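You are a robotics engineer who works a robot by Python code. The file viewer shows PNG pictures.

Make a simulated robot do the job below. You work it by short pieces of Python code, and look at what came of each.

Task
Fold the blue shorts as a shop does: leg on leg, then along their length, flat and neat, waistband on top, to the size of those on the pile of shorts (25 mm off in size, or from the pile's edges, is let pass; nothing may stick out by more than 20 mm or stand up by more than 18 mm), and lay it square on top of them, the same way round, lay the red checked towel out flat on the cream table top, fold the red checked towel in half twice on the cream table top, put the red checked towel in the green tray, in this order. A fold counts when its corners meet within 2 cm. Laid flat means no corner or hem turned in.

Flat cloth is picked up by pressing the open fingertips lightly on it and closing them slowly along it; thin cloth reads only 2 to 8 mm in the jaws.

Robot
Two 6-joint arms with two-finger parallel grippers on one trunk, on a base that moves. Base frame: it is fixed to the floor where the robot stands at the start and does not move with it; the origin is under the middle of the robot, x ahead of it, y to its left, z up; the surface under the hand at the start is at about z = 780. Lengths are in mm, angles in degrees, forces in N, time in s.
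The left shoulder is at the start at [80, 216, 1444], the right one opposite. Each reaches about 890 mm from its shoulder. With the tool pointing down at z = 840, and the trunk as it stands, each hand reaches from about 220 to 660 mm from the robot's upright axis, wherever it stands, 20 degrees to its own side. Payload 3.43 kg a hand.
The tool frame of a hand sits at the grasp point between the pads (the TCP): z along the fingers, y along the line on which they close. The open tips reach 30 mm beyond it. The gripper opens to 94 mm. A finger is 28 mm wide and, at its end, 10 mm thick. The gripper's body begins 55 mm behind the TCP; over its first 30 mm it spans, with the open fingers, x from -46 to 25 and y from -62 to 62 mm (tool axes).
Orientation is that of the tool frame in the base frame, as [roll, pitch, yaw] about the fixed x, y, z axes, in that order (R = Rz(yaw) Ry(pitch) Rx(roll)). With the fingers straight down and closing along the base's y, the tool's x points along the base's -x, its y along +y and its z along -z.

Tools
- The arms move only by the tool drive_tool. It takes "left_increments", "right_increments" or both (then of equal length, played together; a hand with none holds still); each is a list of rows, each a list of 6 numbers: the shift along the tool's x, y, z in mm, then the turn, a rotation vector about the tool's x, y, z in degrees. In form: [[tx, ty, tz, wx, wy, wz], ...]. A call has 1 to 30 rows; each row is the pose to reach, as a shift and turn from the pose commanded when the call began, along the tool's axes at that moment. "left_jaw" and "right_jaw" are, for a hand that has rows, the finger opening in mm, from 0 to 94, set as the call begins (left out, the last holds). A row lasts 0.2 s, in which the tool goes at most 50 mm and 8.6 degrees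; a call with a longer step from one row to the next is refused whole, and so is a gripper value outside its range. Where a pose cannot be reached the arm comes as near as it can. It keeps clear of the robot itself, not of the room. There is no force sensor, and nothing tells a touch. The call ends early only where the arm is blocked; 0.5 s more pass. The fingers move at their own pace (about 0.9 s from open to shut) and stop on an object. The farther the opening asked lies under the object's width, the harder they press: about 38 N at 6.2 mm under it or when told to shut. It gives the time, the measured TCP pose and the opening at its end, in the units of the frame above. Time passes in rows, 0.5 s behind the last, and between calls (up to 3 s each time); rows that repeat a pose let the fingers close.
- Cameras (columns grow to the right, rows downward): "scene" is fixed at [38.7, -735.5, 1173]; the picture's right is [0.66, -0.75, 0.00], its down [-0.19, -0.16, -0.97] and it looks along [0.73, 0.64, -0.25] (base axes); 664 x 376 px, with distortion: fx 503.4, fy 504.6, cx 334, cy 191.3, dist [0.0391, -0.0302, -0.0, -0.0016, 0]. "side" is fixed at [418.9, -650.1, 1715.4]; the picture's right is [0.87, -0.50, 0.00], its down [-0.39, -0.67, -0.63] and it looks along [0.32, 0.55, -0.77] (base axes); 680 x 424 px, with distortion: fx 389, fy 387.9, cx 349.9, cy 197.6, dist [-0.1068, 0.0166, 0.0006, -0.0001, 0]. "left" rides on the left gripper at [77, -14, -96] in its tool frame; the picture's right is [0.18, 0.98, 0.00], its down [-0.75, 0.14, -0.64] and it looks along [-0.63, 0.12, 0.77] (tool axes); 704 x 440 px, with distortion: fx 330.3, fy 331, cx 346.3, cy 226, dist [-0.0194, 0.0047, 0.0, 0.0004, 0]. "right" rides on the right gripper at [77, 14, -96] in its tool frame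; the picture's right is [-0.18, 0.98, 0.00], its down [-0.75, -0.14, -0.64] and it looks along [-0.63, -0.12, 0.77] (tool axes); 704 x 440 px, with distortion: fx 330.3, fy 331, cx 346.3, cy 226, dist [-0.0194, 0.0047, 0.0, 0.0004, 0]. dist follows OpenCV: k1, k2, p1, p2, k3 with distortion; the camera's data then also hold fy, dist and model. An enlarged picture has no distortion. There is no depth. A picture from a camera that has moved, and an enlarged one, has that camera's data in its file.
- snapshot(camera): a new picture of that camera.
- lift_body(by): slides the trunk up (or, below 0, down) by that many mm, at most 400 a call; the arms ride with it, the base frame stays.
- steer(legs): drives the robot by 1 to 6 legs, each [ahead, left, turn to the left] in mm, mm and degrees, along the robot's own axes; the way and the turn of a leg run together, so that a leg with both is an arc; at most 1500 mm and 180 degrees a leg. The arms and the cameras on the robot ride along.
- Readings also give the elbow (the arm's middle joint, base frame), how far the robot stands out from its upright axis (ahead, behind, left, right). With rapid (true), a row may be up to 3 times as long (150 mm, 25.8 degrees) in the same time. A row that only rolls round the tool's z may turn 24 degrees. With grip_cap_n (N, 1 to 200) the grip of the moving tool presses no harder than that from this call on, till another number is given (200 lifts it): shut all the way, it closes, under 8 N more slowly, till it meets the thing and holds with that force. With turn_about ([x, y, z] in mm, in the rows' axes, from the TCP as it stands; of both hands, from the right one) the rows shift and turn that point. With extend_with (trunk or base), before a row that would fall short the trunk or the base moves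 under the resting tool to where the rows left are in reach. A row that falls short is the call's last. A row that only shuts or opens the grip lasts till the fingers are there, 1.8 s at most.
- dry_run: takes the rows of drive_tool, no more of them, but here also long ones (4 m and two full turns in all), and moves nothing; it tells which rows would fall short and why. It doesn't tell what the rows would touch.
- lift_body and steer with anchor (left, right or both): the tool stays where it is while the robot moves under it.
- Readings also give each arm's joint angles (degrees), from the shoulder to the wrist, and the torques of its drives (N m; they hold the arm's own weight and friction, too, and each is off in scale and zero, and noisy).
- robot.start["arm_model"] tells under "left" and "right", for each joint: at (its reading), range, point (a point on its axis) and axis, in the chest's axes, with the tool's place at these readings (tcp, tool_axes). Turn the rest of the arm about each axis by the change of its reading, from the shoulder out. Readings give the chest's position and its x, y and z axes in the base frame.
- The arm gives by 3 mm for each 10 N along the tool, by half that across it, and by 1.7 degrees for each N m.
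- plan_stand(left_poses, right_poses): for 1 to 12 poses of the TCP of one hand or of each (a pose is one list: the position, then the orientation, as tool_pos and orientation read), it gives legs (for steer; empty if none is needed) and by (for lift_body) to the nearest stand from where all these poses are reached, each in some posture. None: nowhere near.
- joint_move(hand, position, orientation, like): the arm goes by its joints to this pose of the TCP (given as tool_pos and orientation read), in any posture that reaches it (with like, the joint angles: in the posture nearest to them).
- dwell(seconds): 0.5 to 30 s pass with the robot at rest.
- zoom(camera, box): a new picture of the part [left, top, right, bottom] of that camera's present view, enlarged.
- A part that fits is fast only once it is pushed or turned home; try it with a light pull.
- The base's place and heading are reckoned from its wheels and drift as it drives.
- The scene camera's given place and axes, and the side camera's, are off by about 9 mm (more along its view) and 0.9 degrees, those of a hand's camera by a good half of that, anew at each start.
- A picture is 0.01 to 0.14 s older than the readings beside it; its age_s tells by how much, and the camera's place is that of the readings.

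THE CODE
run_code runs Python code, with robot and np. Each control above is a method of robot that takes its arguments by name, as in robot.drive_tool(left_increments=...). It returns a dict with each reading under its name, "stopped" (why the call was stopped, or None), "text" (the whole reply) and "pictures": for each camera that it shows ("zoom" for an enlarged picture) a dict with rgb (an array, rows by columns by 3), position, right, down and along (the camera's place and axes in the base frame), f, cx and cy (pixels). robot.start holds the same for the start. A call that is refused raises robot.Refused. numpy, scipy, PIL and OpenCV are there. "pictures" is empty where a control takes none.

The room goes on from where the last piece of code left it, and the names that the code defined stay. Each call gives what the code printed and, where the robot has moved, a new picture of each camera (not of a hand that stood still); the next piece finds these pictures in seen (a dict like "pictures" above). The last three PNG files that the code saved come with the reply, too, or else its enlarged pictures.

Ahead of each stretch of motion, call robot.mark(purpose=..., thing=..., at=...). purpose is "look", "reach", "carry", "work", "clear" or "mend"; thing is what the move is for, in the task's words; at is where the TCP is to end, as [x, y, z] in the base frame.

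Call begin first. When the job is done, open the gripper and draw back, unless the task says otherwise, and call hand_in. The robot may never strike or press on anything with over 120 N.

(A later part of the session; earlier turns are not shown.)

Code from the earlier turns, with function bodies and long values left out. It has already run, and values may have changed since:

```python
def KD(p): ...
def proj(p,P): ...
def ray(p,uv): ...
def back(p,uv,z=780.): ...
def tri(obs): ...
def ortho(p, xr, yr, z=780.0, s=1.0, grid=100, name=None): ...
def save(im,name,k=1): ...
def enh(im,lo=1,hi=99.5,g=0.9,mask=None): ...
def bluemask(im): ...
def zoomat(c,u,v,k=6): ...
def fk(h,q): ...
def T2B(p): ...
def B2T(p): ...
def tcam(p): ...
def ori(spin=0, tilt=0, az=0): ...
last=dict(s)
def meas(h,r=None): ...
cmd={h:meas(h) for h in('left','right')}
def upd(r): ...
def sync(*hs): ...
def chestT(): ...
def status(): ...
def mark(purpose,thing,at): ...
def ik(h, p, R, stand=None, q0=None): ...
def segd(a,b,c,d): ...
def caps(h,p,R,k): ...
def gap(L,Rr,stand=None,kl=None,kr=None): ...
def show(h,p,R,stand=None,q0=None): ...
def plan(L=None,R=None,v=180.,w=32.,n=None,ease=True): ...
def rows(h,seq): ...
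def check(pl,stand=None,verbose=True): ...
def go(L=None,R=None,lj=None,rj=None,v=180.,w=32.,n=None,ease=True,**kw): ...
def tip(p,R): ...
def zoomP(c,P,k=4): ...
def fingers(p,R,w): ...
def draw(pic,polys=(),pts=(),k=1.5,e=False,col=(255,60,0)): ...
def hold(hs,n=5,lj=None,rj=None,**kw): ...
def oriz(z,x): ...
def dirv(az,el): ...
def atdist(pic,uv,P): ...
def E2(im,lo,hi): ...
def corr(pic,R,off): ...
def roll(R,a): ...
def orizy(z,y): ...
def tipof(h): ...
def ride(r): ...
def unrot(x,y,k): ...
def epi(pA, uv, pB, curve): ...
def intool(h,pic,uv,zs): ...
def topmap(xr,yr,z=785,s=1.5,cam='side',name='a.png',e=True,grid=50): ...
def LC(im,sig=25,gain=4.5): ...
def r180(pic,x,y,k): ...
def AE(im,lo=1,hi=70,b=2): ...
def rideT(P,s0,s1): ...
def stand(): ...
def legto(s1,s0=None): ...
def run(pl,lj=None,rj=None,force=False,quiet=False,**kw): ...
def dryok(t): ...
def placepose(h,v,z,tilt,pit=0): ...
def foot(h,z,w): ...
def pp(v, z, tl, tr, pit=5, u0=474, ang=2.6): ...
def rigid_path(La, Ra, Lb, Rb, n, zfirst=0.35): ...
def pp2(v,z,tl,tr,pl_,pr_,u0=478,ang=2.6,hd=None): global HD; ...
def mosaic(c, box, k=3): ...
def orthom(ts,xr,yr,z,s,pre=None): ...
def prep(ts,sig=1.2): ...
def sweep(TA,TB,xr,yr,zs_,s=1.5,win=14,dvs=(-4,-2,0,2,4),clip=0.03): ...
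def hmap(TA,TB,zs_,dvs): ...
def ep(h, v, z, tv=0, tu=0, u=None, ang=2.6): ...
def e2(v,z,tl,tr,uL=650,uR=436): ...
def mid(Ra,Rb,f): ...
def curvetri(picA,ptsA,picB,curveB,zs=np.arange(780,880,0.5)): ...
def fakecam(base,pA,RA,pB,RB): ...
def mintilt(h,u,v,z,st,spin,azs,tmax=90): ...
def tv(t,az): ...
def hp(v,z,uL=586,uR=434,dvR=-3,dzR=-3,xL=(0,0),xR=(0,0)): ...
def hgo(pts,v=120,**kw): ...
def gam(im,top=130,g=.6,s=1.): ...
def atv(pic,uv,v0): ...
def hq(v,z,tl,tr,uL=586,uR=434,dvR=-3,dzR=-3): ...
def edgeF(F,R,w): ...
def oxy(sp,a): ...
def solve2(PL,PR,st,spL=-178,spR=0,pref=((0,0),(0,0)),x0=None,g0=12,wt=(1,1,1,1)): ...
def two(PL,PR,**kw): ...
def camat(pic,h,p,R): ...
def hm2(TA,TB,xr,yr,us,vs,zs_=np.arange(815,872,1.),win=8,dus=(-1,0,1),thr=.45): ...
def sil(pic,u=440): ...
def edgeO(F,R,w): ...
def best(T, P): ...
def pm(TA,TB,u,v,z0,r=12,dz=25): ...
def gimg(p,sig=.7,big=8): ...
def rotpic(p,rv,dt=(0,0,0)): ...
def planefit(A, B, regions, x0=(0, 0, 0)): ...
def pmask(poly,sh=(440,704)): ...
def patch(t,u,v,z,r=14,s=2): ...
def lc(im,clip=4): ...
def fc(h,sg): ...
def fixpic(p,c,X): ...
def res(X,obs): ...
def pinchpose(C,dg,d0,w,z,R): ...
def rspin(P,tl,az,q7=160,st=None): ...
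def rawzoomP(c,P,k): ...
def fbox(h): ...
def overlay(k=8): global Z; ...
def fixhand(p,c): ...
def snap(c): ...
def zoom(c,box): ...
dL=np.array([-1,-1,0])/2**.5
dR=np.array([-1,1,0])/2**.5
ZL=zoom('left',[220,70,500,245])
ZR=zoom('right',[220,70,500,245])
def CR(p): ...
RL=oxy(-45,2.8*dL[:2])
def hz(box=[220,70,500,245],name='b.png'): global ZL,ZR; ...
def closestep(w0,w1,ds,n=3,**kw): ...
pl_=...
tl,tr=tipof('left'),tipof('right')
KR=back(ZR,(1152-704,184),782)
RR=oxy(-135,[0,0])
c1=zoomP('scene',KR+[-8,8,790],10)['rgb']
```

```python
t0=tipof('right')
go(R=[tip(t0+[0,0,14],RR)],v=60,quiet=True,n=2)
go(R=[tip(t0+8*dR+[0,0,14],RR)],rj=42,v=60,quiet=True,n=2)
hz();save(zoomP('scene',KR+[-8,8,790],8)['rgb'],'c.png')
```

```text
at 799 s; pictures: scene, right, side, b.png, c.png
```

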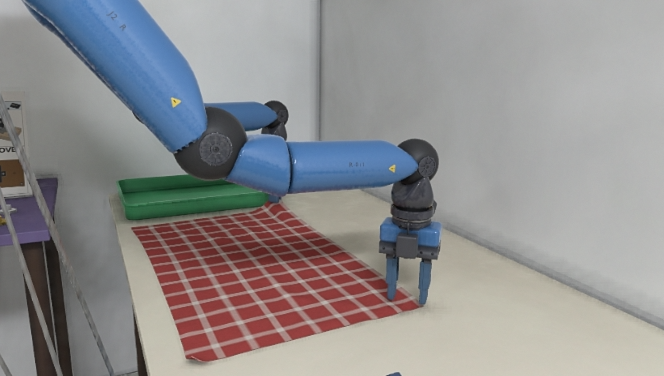

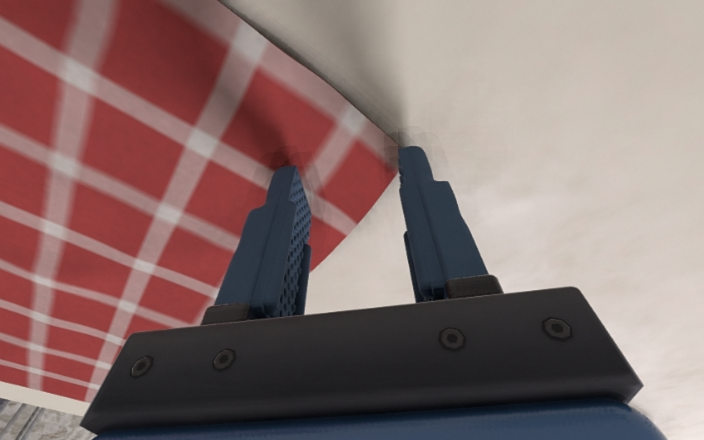

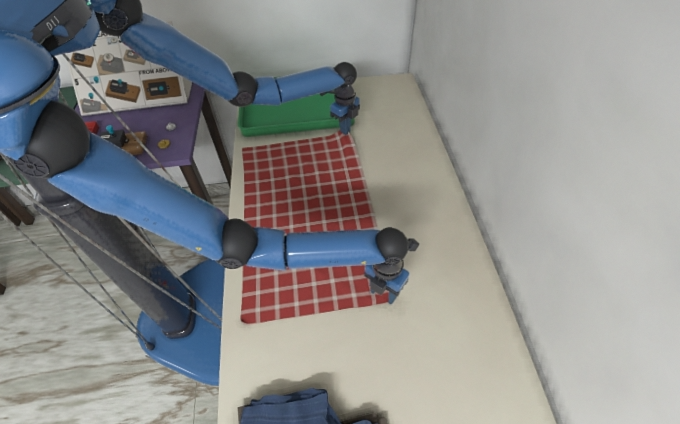

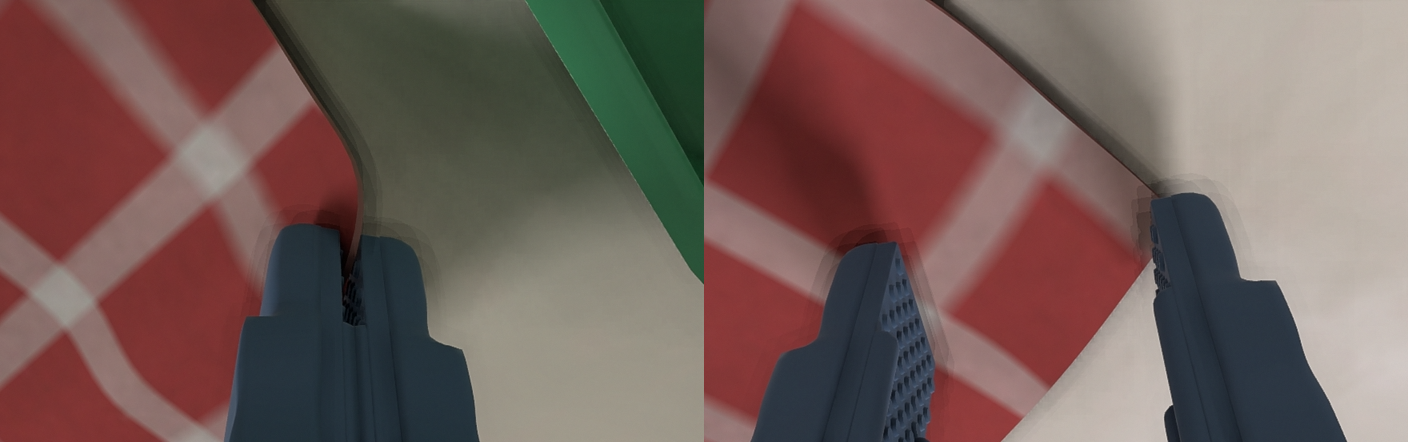

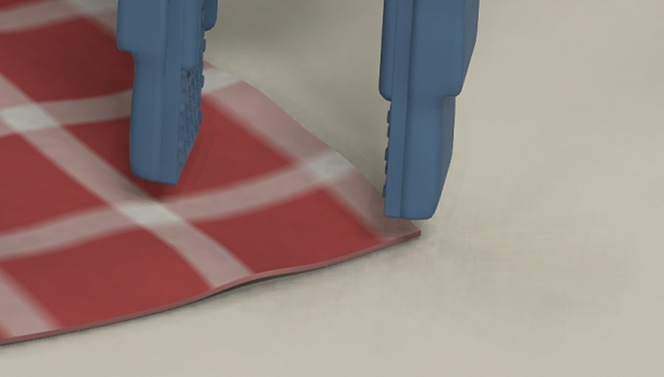

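```python
KR=back(ZR,(1183-704,218),782);print(KR);KR[2]=0
RR=oxy(-135,-0.3*dR[:2])
go(R=[tip(KR+27*dR+[0,0,787],RR),tip(KR+27*dR+[0,0,778.2],RR)],v=40,quiet=True)
closestep(42,28,{'right':dR},n=2)
closestep(28,14,{'right':dR},n=2);status()
hz();save(zoomP('scene',KR+[-18,18,790],9)['rgb'],'c.png')
```

```text
[794.4 -64.  782. ]
left [774.3 571.4 837.5] err [-1.6  0.4 -1.8] ang 0.2 w 2.0 q [13.9, 32.6, 0.0, 57.0, 0.0, -89.8, -65.7]
right [765.4 -35.1 811. ] err [ 0.1 -0.3  2.8] ang 0.5 w 13.0 q [4.6, 28.1, 0.0, 59.6, -0.6, -87.3, 130.6]
chest [ 166.5  224.3 1366.5] hdg -0.1 t 802.3 stopped None
at 802 s; pictures: scene, right, side, b.png, c.png
```

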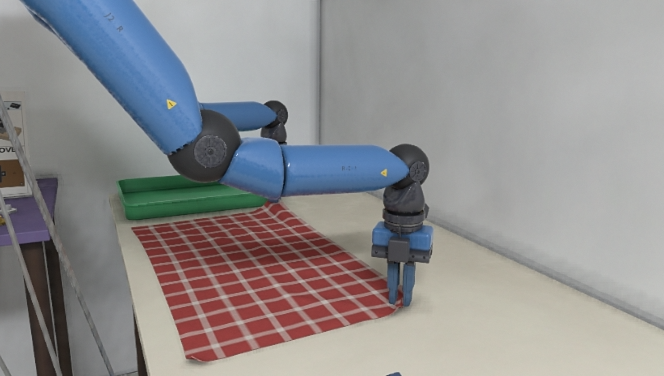

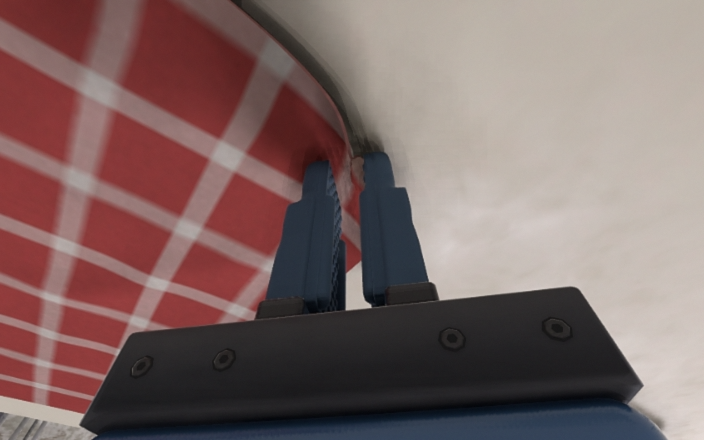

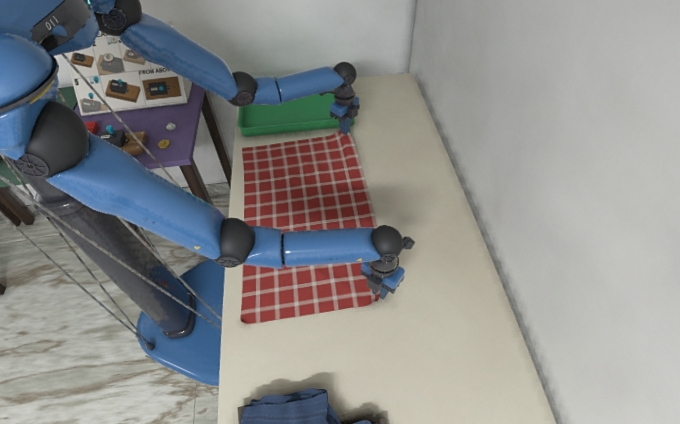

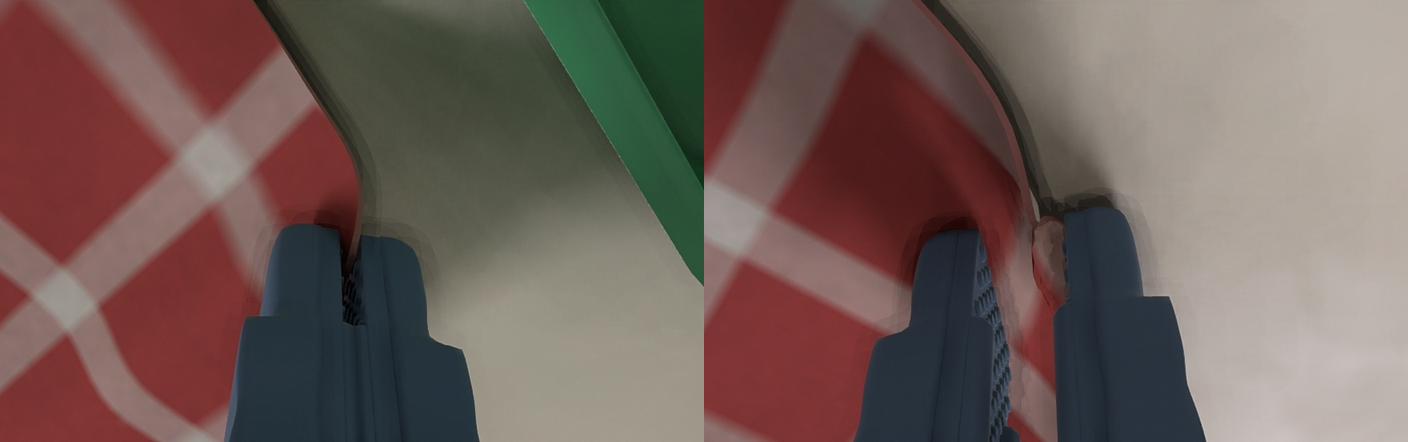

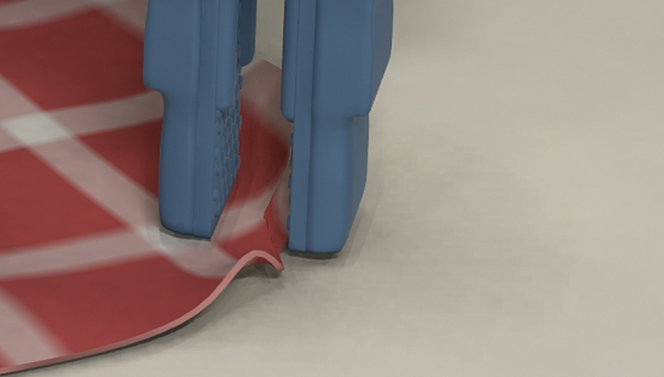

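```python
closestep(14,4,{'right':dR},n=2) if False else None
run({'right':[tip(tipof('right')+dR*2,RR)]*3},rj=0,quiet=True);status()
tr=tipof('right');print(tr)
if last['right_width']>1.2:
    go(R=[tip(tr+[-2,0,32],oxy(-128,[0,0]))],v=80)
hz();save(zoomP('scene',tipof('right'),7)['rgb'],'c.png')
topmap((330,900),(-130,660),z=781,s=1.5,name='a.png',e=False,grid=50);
```

```text
left [774.4 571.6 837.5] err [-1.6  0.7 -1.8] ang 0.2 w 2.0 q [13.9, 32.6, 0.0, 57.0, 0.0, -89.9, -65.7]
right [764.6 -34.3 811.8] err [ 0.7 -0.8  3.6] ang 0.4 w 0.1 q [4.5, 27.7, 0.0, 60.3, -0.4, -87.5, 130.6]
chest [ 166.6  224.6 1366.5] hdg -0.1 t 803.0 stopped None
[764.  -33.6 778.2]
at 803 s; pictures: scene, right, side, b.png, c.png, a.png
```

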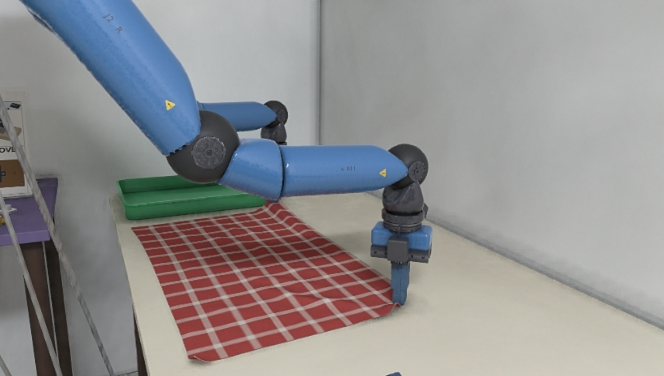

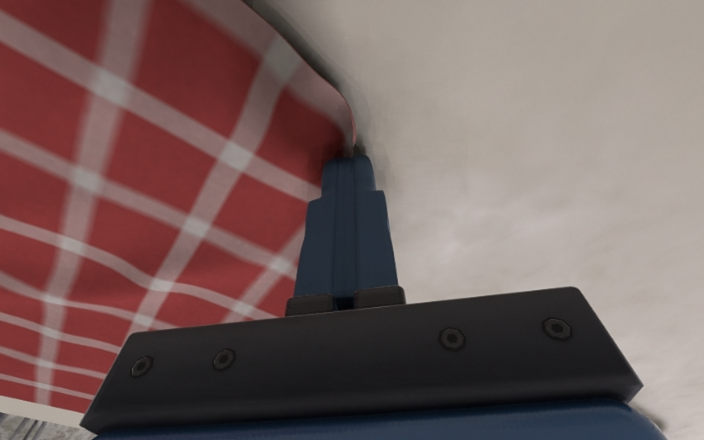

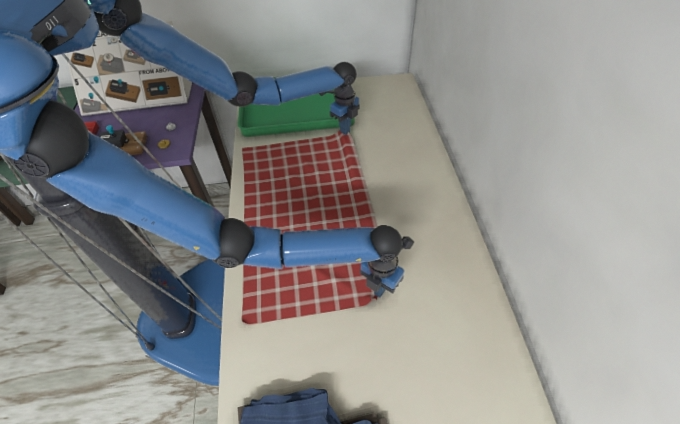

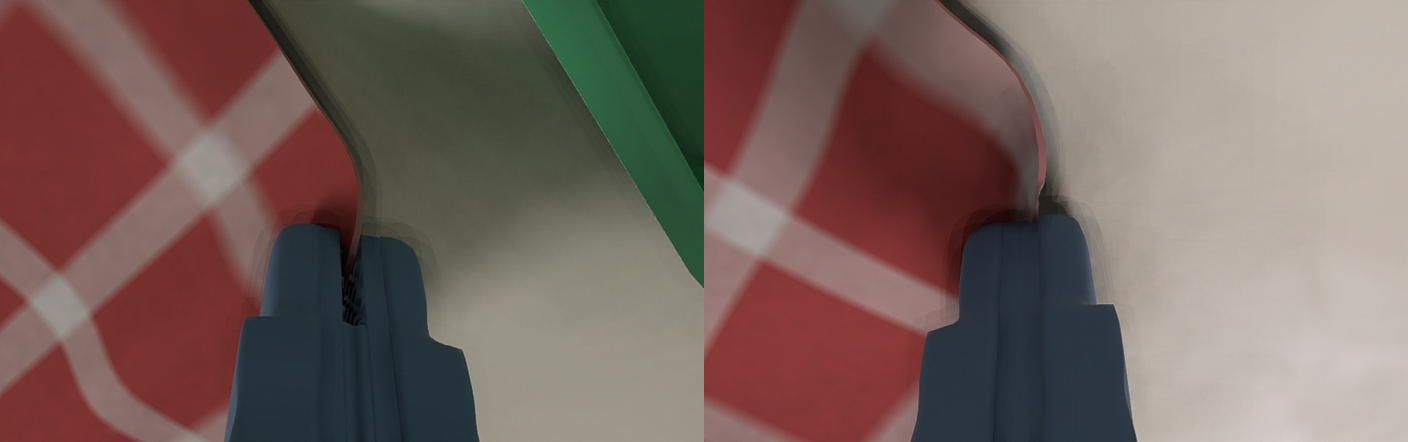

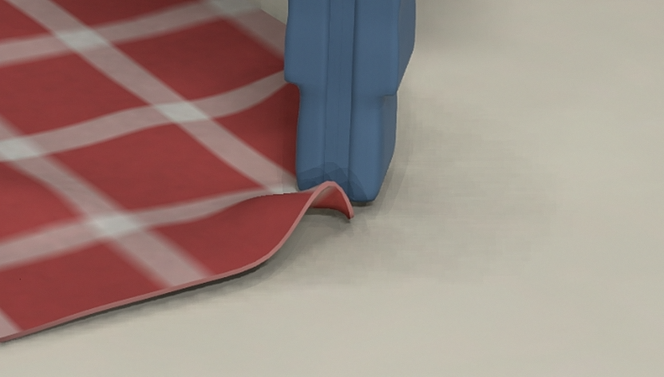

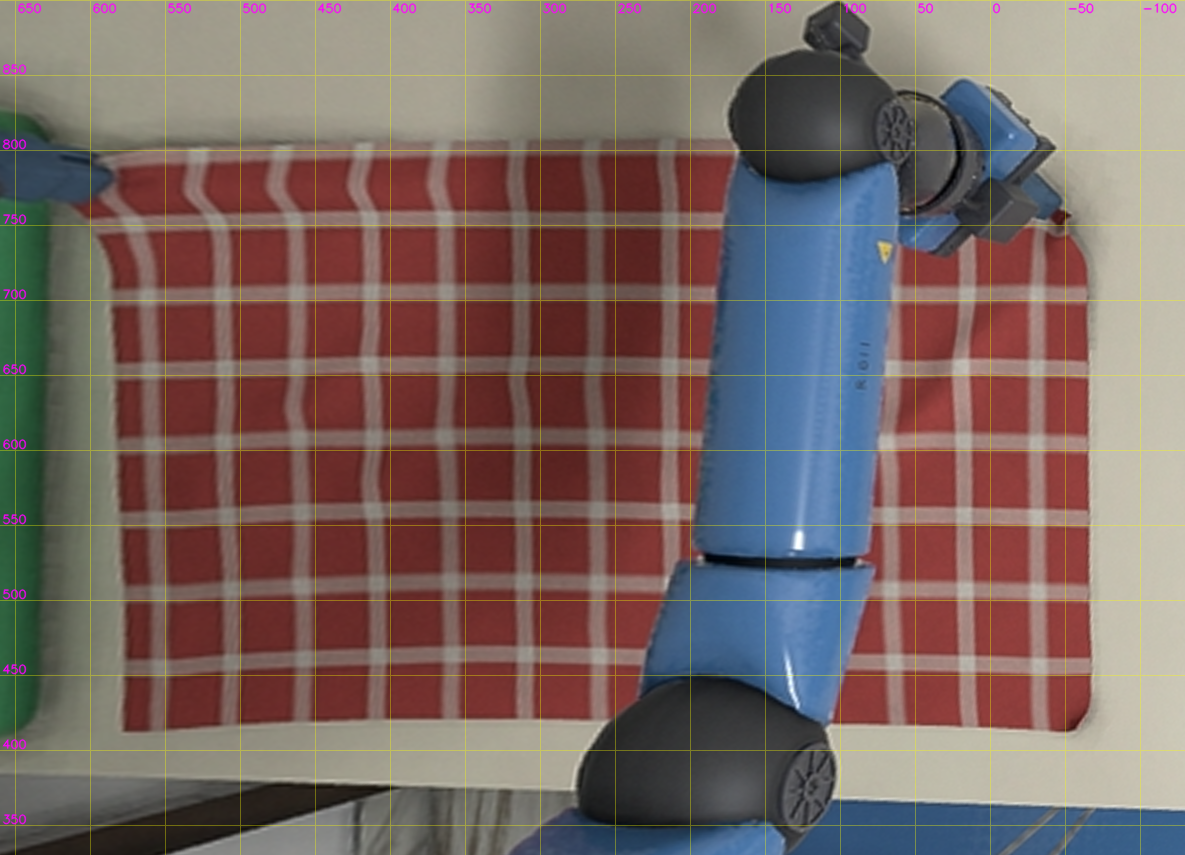

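```python
t0=tipof('right')
go(R=[tip(t0+[0,0,22],RR)],v=80,quiet=True,n=2)
go(R=[tip(t0-6*dR+[0,0,26],RR)],rj=56,v=60,quiet=True,n=2)
hz();save(np.vstack([zoomP('scene',KR+[-18,18,790],9)['rgb'],zoomP('side',KR+[-18,18,790],9)['rgb'][:,:664]]),'c.png')
```

```text
at 805 s; pictures: scene, right, side, b.png, c.png
```

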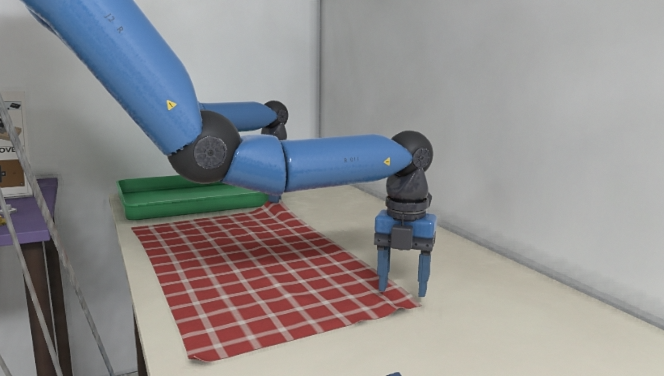

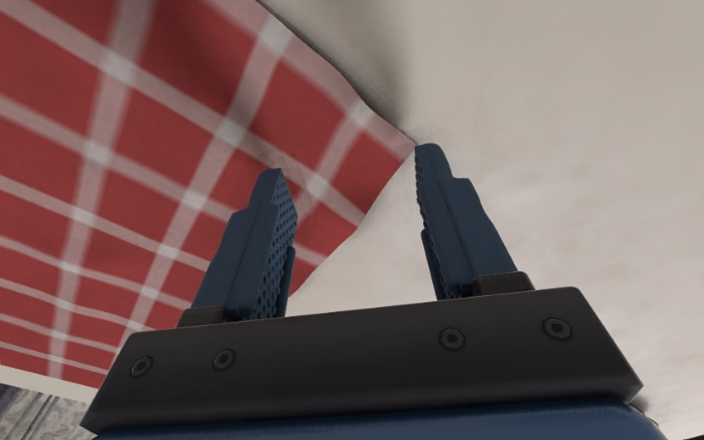

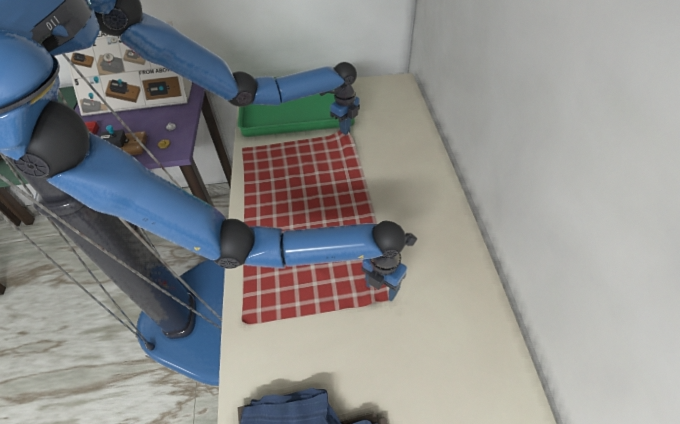

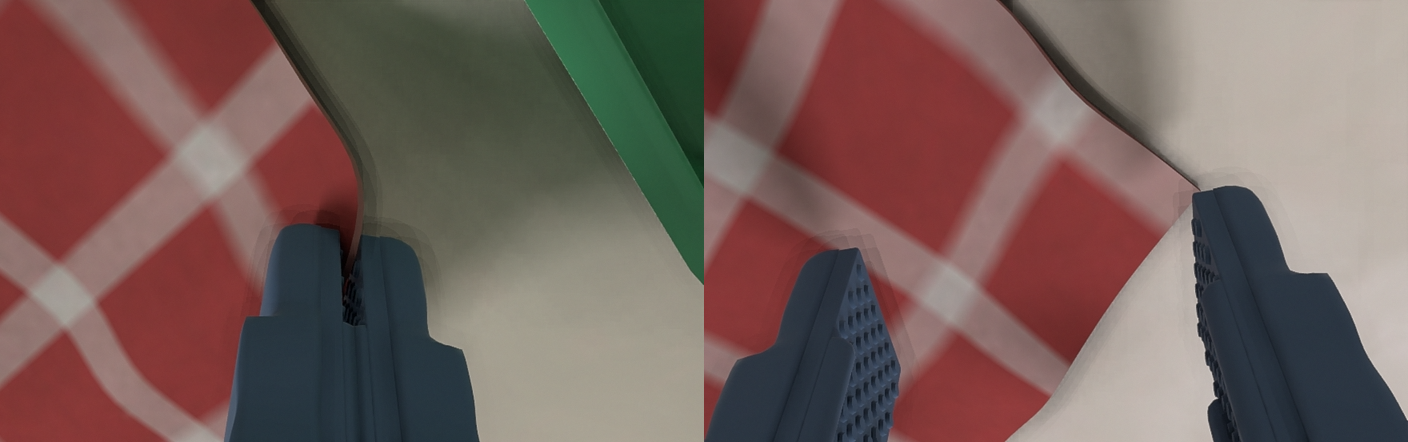

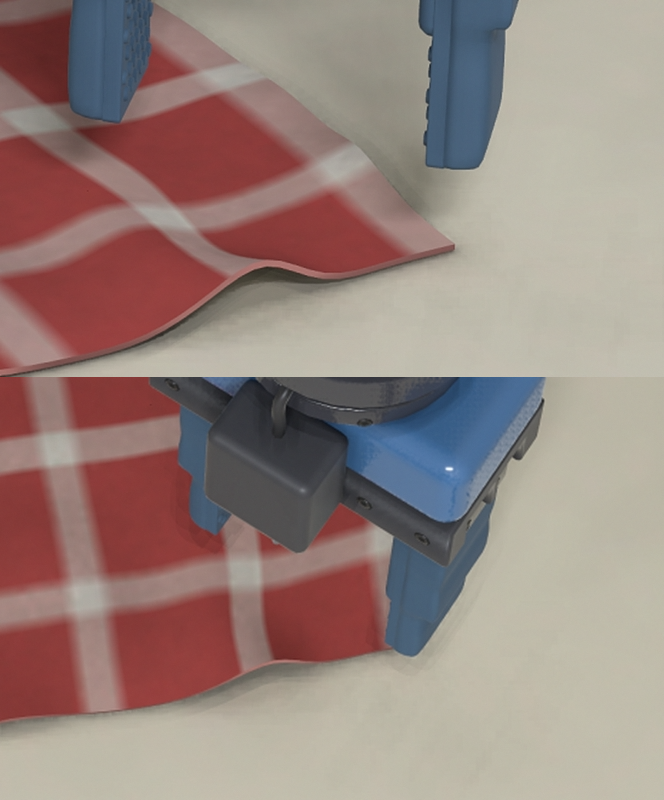

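```python
KR=back(ZR,(1200-704,189),783);print(KR);KR[2]=0
RR=oxy(-135,1.5*dR[:2])
go(R=[tip(KR+11*dR+[0,0,790],RR),tip(KR+11*dR+[0,0,779],RR)],rj=40,v=50);
hz();save(zoomP('scene',KR+[-12,12,790],10)['rgb'],'c.png')
```

```text
[792.2 -60.  783. ]
right rows 5 margin 25 (j6 row 0) Dmax 652 elbow zmin 1072 dq 5 q end [  7.  35.   0.  48.   1. -84. 128.]
arm gap 301 row 0
left [774.2 571.5 837.5] err [-1.8  0.6 -1.8] ang 0.2 w 2.0 q [13.9, 32.6, 0.0, 57.0, -0.1, -89.8, -65.7]
right [785.4 -53.2 811.3] err [ 0.4 -0.3  2.3] ang 0.2 w 40.0 q [7.0, 34.4, 0.0, 48.9, 1.1, -84.4, 128.0]
chest [ 167.   225.7 1367.4] hdg -0.1 t 806.4 stopped None
at 806 s; pictures: scene, right, side, b.png, c.png
```

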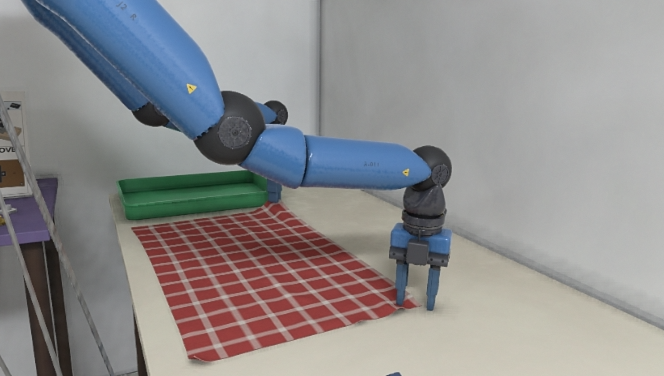

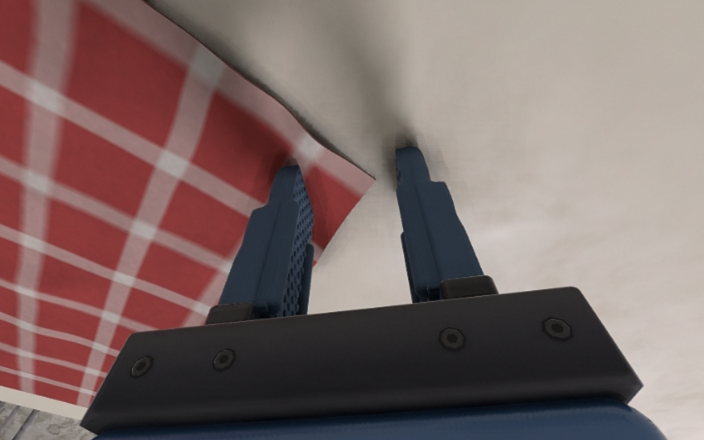

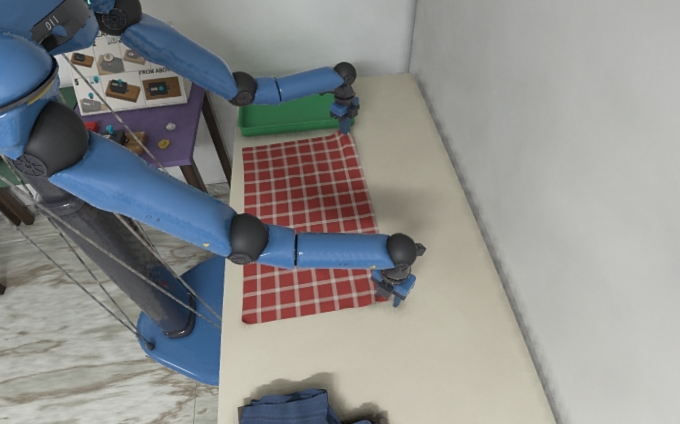

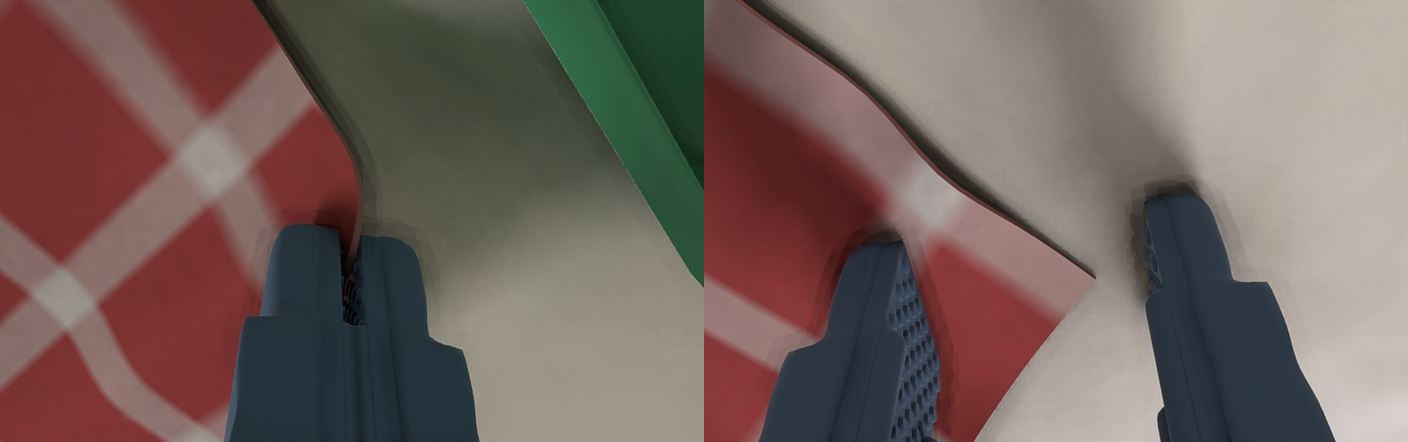

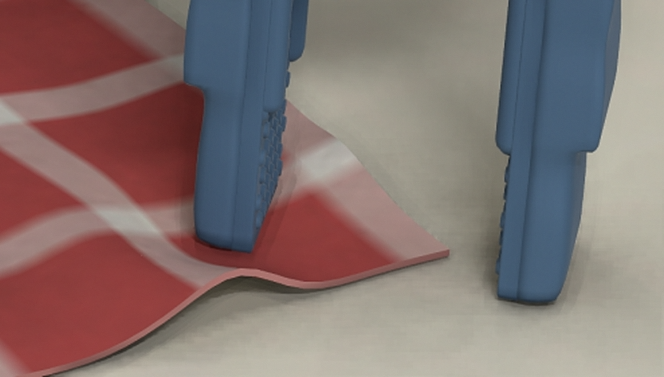

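```python
t0=tipof('right')
pl_={'right':[tip(t0+dR*1.15*i+[0,0,0.4],oxy(-135,(1.5+0.12*i)*dR[:2])) for i in range(8)]}
run(pl_,rj=0,grip_cap_n=7.5,quiet=True);status()
hz();save(zoomP('scene',KR+[-12,12,790],10)['rgb'],'c.png')
```

```text
left [774.7 571.4 837.3] err [-1.3  0.5 -2. ] ang 0.2 w 2.0 q [13.9, 32.6, 0.0, 57.0, 0.0, -89.9, -65.7]
right [781.1 -48.  811.4] err [ 1.5 -0.5  2. ] ang 0.5 w 1.8 q [6.5, 33.3, 0.0, 50.8, 1.1, -85.7, 128.3]
chest [ 167.7  225.4 1367.3] hdg -0.1 t 811.3 stopped None
at 811 s; pictures: scene, right, side, b.png, c.png
```

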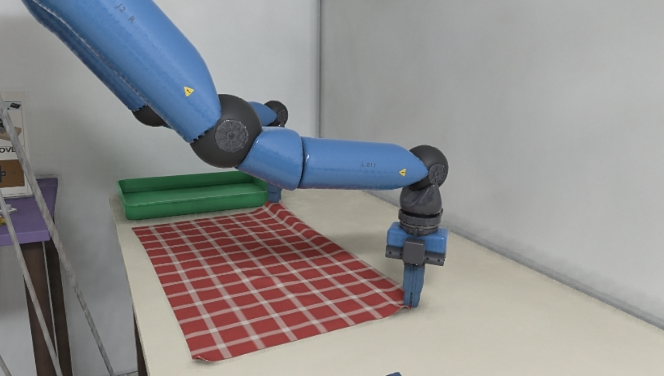

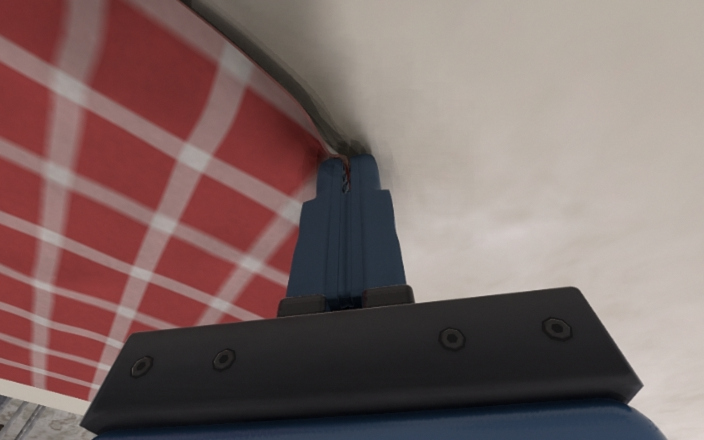

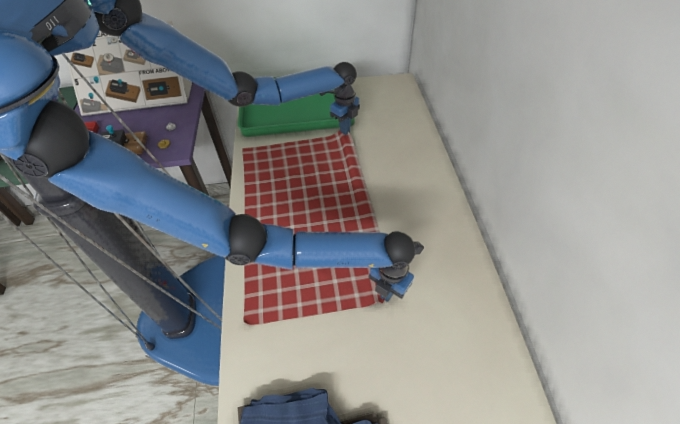

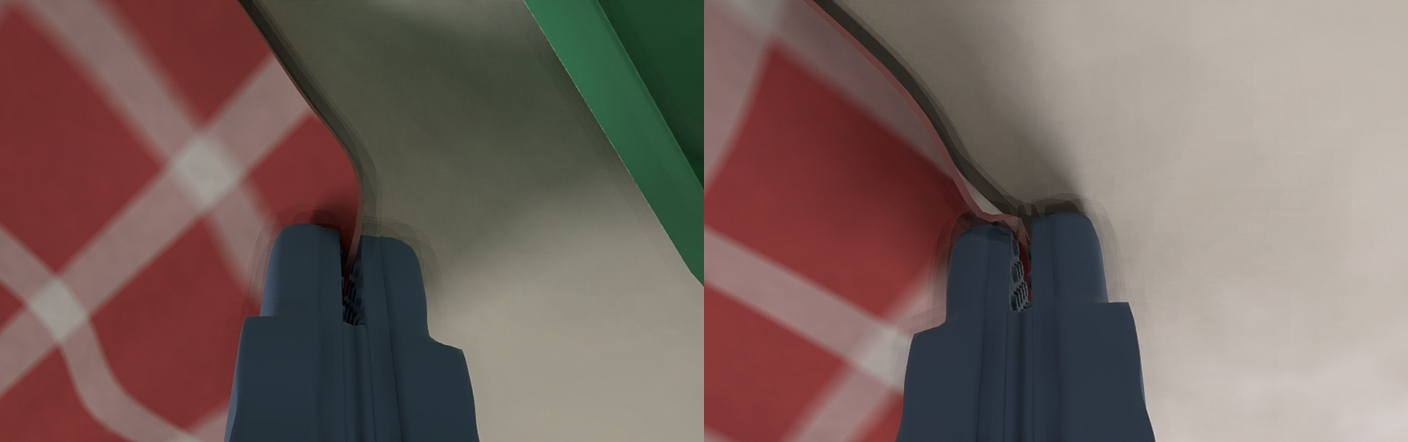

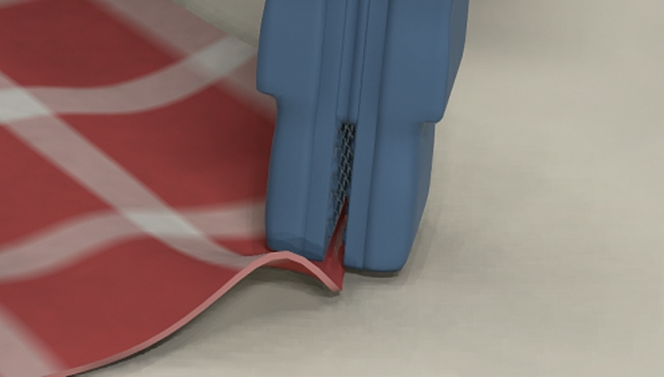

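```python
tr=tipof('right');tl=tipof('left');print(tl,tr)
mark('work','red checked towel',tip([715,572,900],oxy(-85,[8,0]))[0])
run({'right':[tip(tr+[0,0,1.5],cmd['right'][1])]*1},rj=0,grip_cap_n=200,quiet=True)
WL=[tip([772,571,818],oxy(-54,[0,0])),tip([750,572,865],oxy(-70,[4,0])),tip([715,572,900],oxy(-85,[10,0]))]
WR=[tip([774,-47,812],oxy(-128,[0,0])),tip([751,-49,865],oxy(-110,[4,0])),tip([717,-50,900],oxy(-95,[10,0]))]
go(L=WL,R=WR,v=110)
hz()
```

```text
[775.9 570.9 809.3] [778.7 -46.6 779.4]
left rows 8 margin 10 (j6 row 7) Dmax 631 elbow zmin 1033 dq 7 q end [  17.   17.    0.   98.    3. -105. -101.]
right rows 8 margin 9 (j6 row 7) Dmax 637 elbow zmin 1029 dq 8 q end [   8.   15.    0.  100.    1. -106.   87.]
arm gap 301 row 0
left [709.7 572.8 926.6] err [-0.1  0.8 -2.9] ang 0.1 w 2.0 q [17.3, 17.0, 0.0, 97.6, 3.1, -105.0, -101.2]
right [708.4 -50.5 928.7] err [-3.4 -0.5 -0.8] ang 0.1 w 1.8 q [7.9, 14.9, 0.0, 100.7, 1.4, -105.7, 87.6]
chest [ 168.3  226.3 1368.5] hdg -0.1 t 814.1 stopped None
at 814 s; pictures: scene, right, left, side, b.png
```

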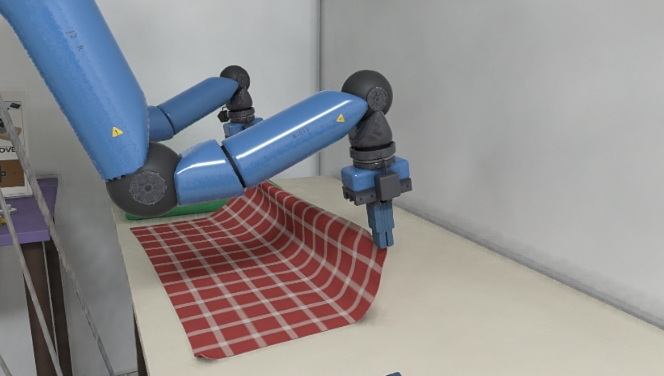

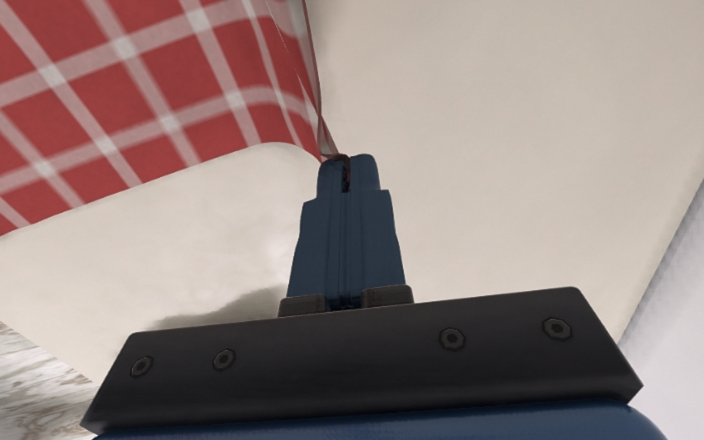

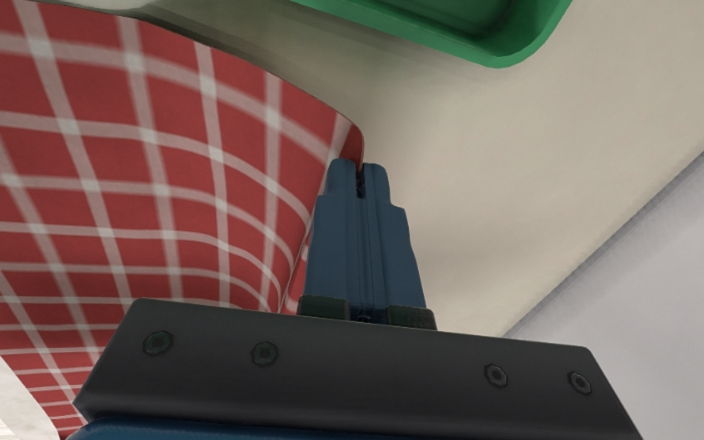

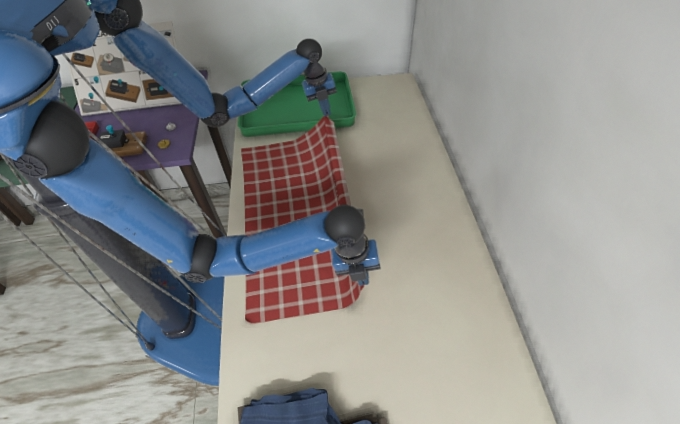

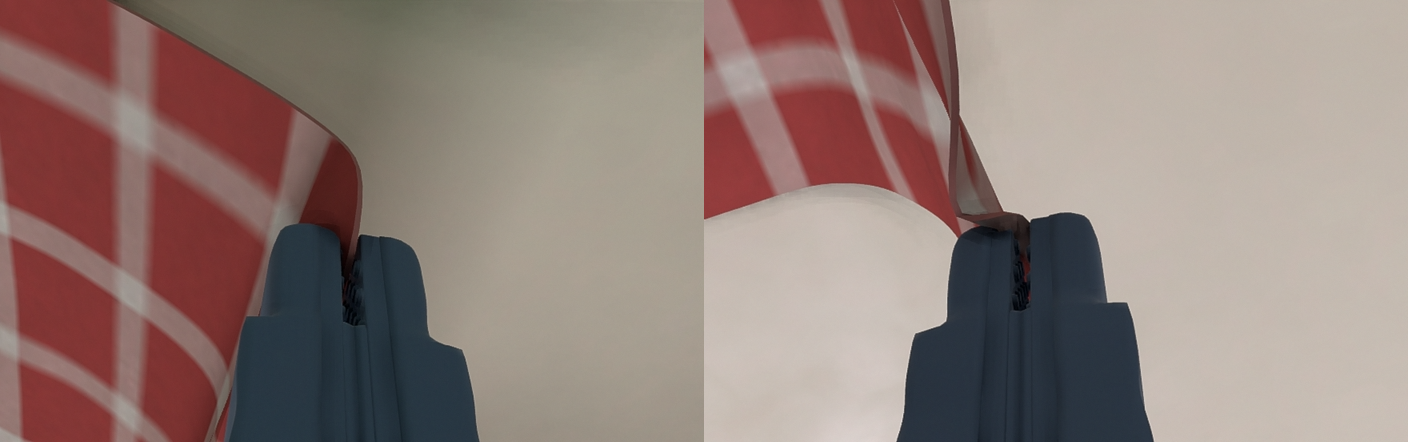

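```python
mark('work','red checked towel',cmd['left'][0]+[-205,0,0])
ride(robot.steer(legs=[[-205,0,0]]));sync();status();print(tipof('left'),tipof('right'))
topmap((330,760),(-130,660),z=781,s=1.5,name='a.png',e=False,grid=50);hz([120,0,600,300])
```

```text
left [501.4 570.6 929. ] err [0. 0. 0.] ang 0.0 w 2.0 q [17.2, 17.0, 0.0, 97.5, 3.1, -105.0, -101.1]
right [503.7 -52.4 930.2] err [0. 0. 0.] ang 0.0 w 1.8 q [7.9, 14.9, 0.0, 100.6, 1.5, -105.6, 87.7]
chest [ -40.6  223.9 1368.2] hdg -0.1 t 816.3 stopped None
[506.6 570.5 899.5] [509.  -52.4 900.7]
at 817 s; pictures: scene, right, left, side, a.png, b.png
```

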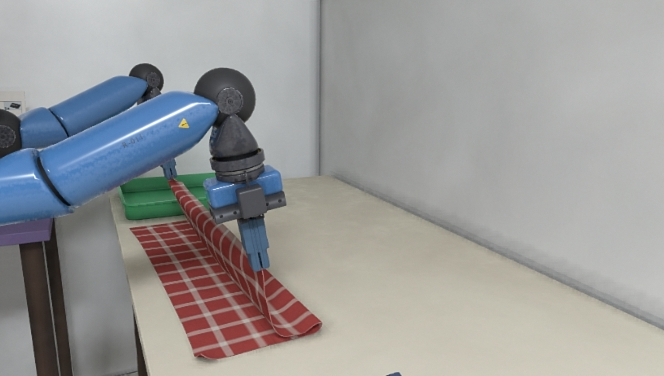

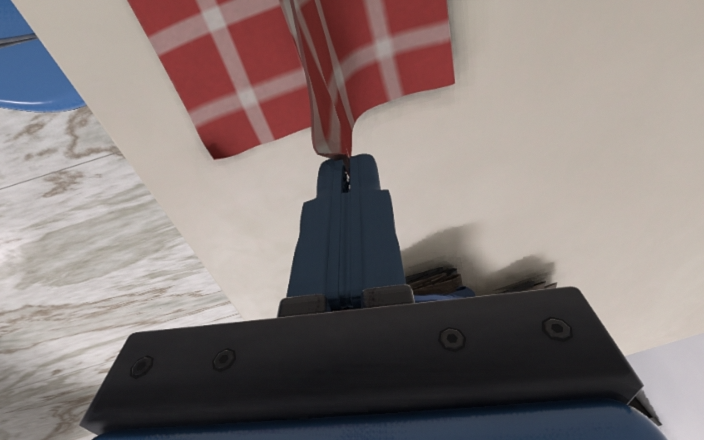

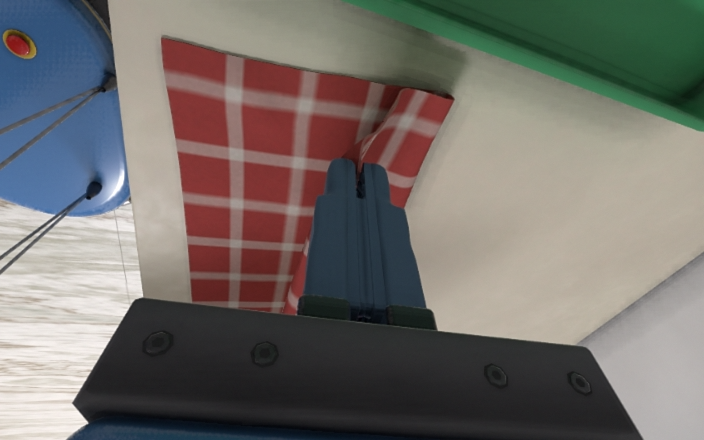

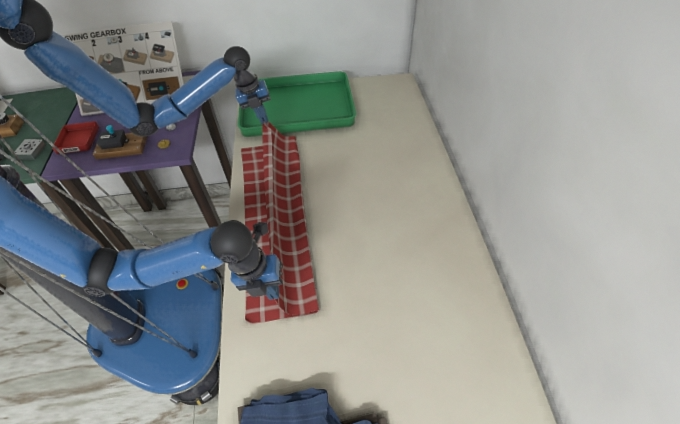

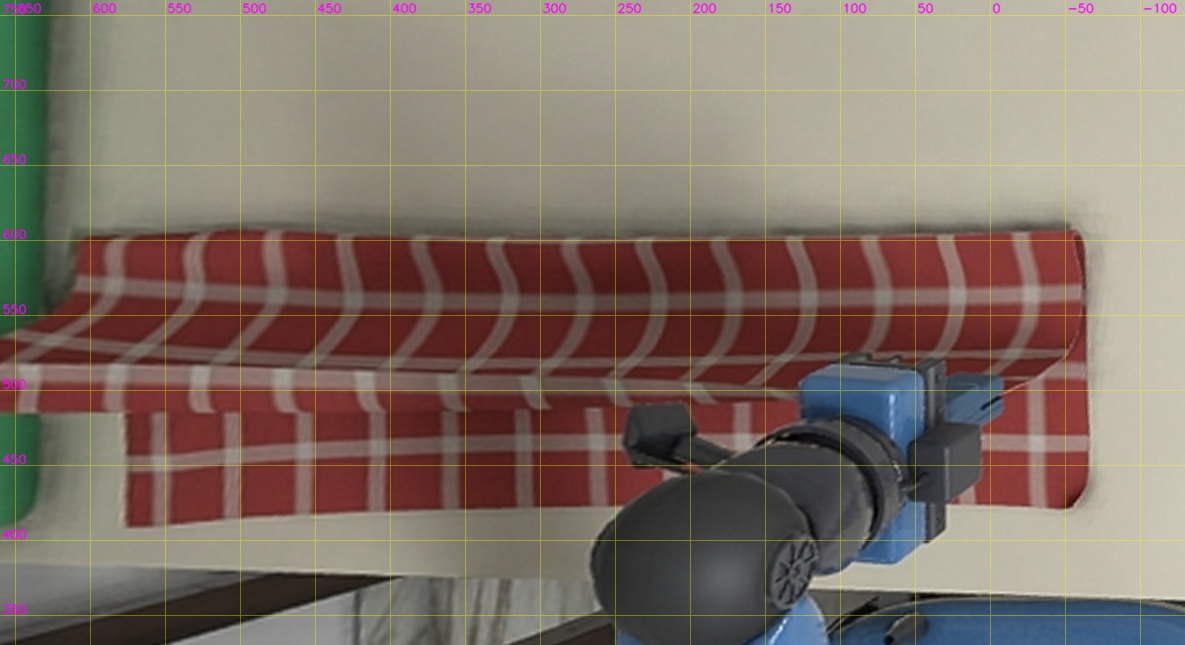

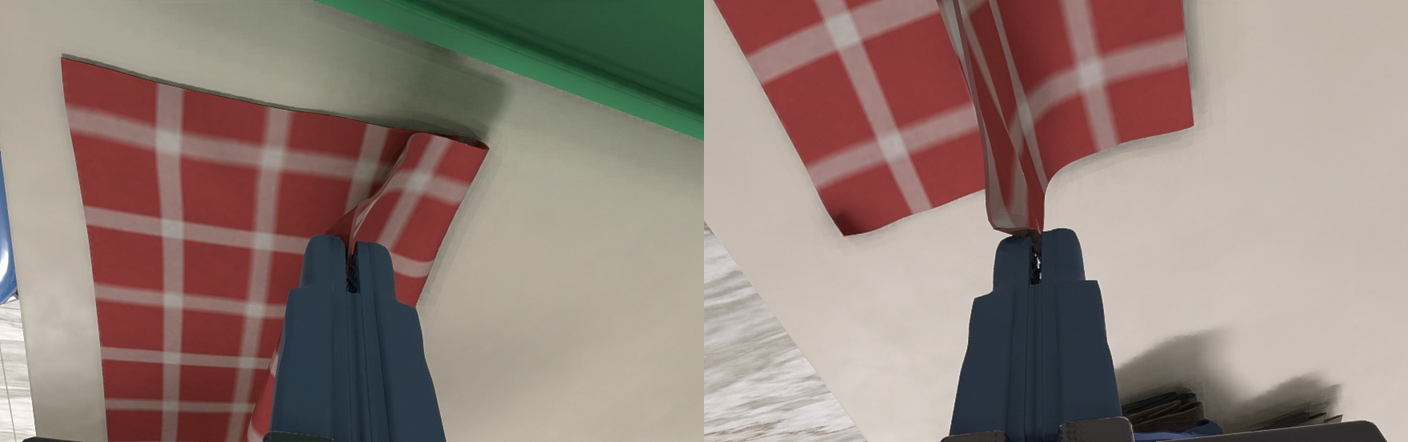

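```python
NL=back(ZL,(62,57),782);NR=back(ZR,(845-704,236),791);print(NL,NR,back(ZR,(813-704,188),782),back(ZR,(925-704,209),782))
RL=ori(-120,32,-30);RR=ori(-60,32,30)
WL=[tip([468,569,868],ori(-98,20,-12)),tip([438,567,826],ori(-112,29,-24)),tip([424,566,800],RL)]
WR=[tip([474,-52,868],ori(-82,20,12)),tip([446,-53,826],ori(-68,29,24)),tip([434,-53,800],RR)]
mark('work','red checked towel',WL[-1][0])
go(L=WL,R=WR,v=90)
topmap((330,760),(-130,660),z=783,s=1.5,name='a.png',e=False,grid=50);hz([180,30,540,255])
save(np.vstack([zoomP('scene',[440,-45,790],6)['rgb'],zoomP('scene',[440,560,790],10)['rgb']]),'c.png')
```

```text
[406.9 579.1 782. ] [420.2 -61.6 791. ] [415.6 -37.  782. ] [461.8 -65.4 782. ]
left rows 9 margin 12 (j6 row 0) Dmax 499 elbow zmin 1005 dq 8 q end [  34.   -4.    0.   99.   29.  -82. -155.]
right rows 9 margin 11 (j6 row 0) Dmax 485 elbow zmin 1004 dq 8 q end [ 23.  -7.   0. 103.  26. -77.  35.]
arm gap 301 row 0
left [412.7 573.9 825.3] err [ 2.4 -0.1 -0.1] ang 0.1 w 2.0 q [34.5, -3.4, 0.0, 99.2, 28.9, -81.8, -154.8]
right [421.1 -59.8 823.9] err [ 0.8  1.1 -1.5] ang 0.4 w 1.8 q [23.0, -7.3, 0.0, 103.0, 25.5, -76.5, 35.3]
chest [ -37.5  225.  1367.1] hdg -0.1 t 819.2 stopped None
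at 819 s; pictures: scene, right, left, side, a.png, b.png, c.png
```

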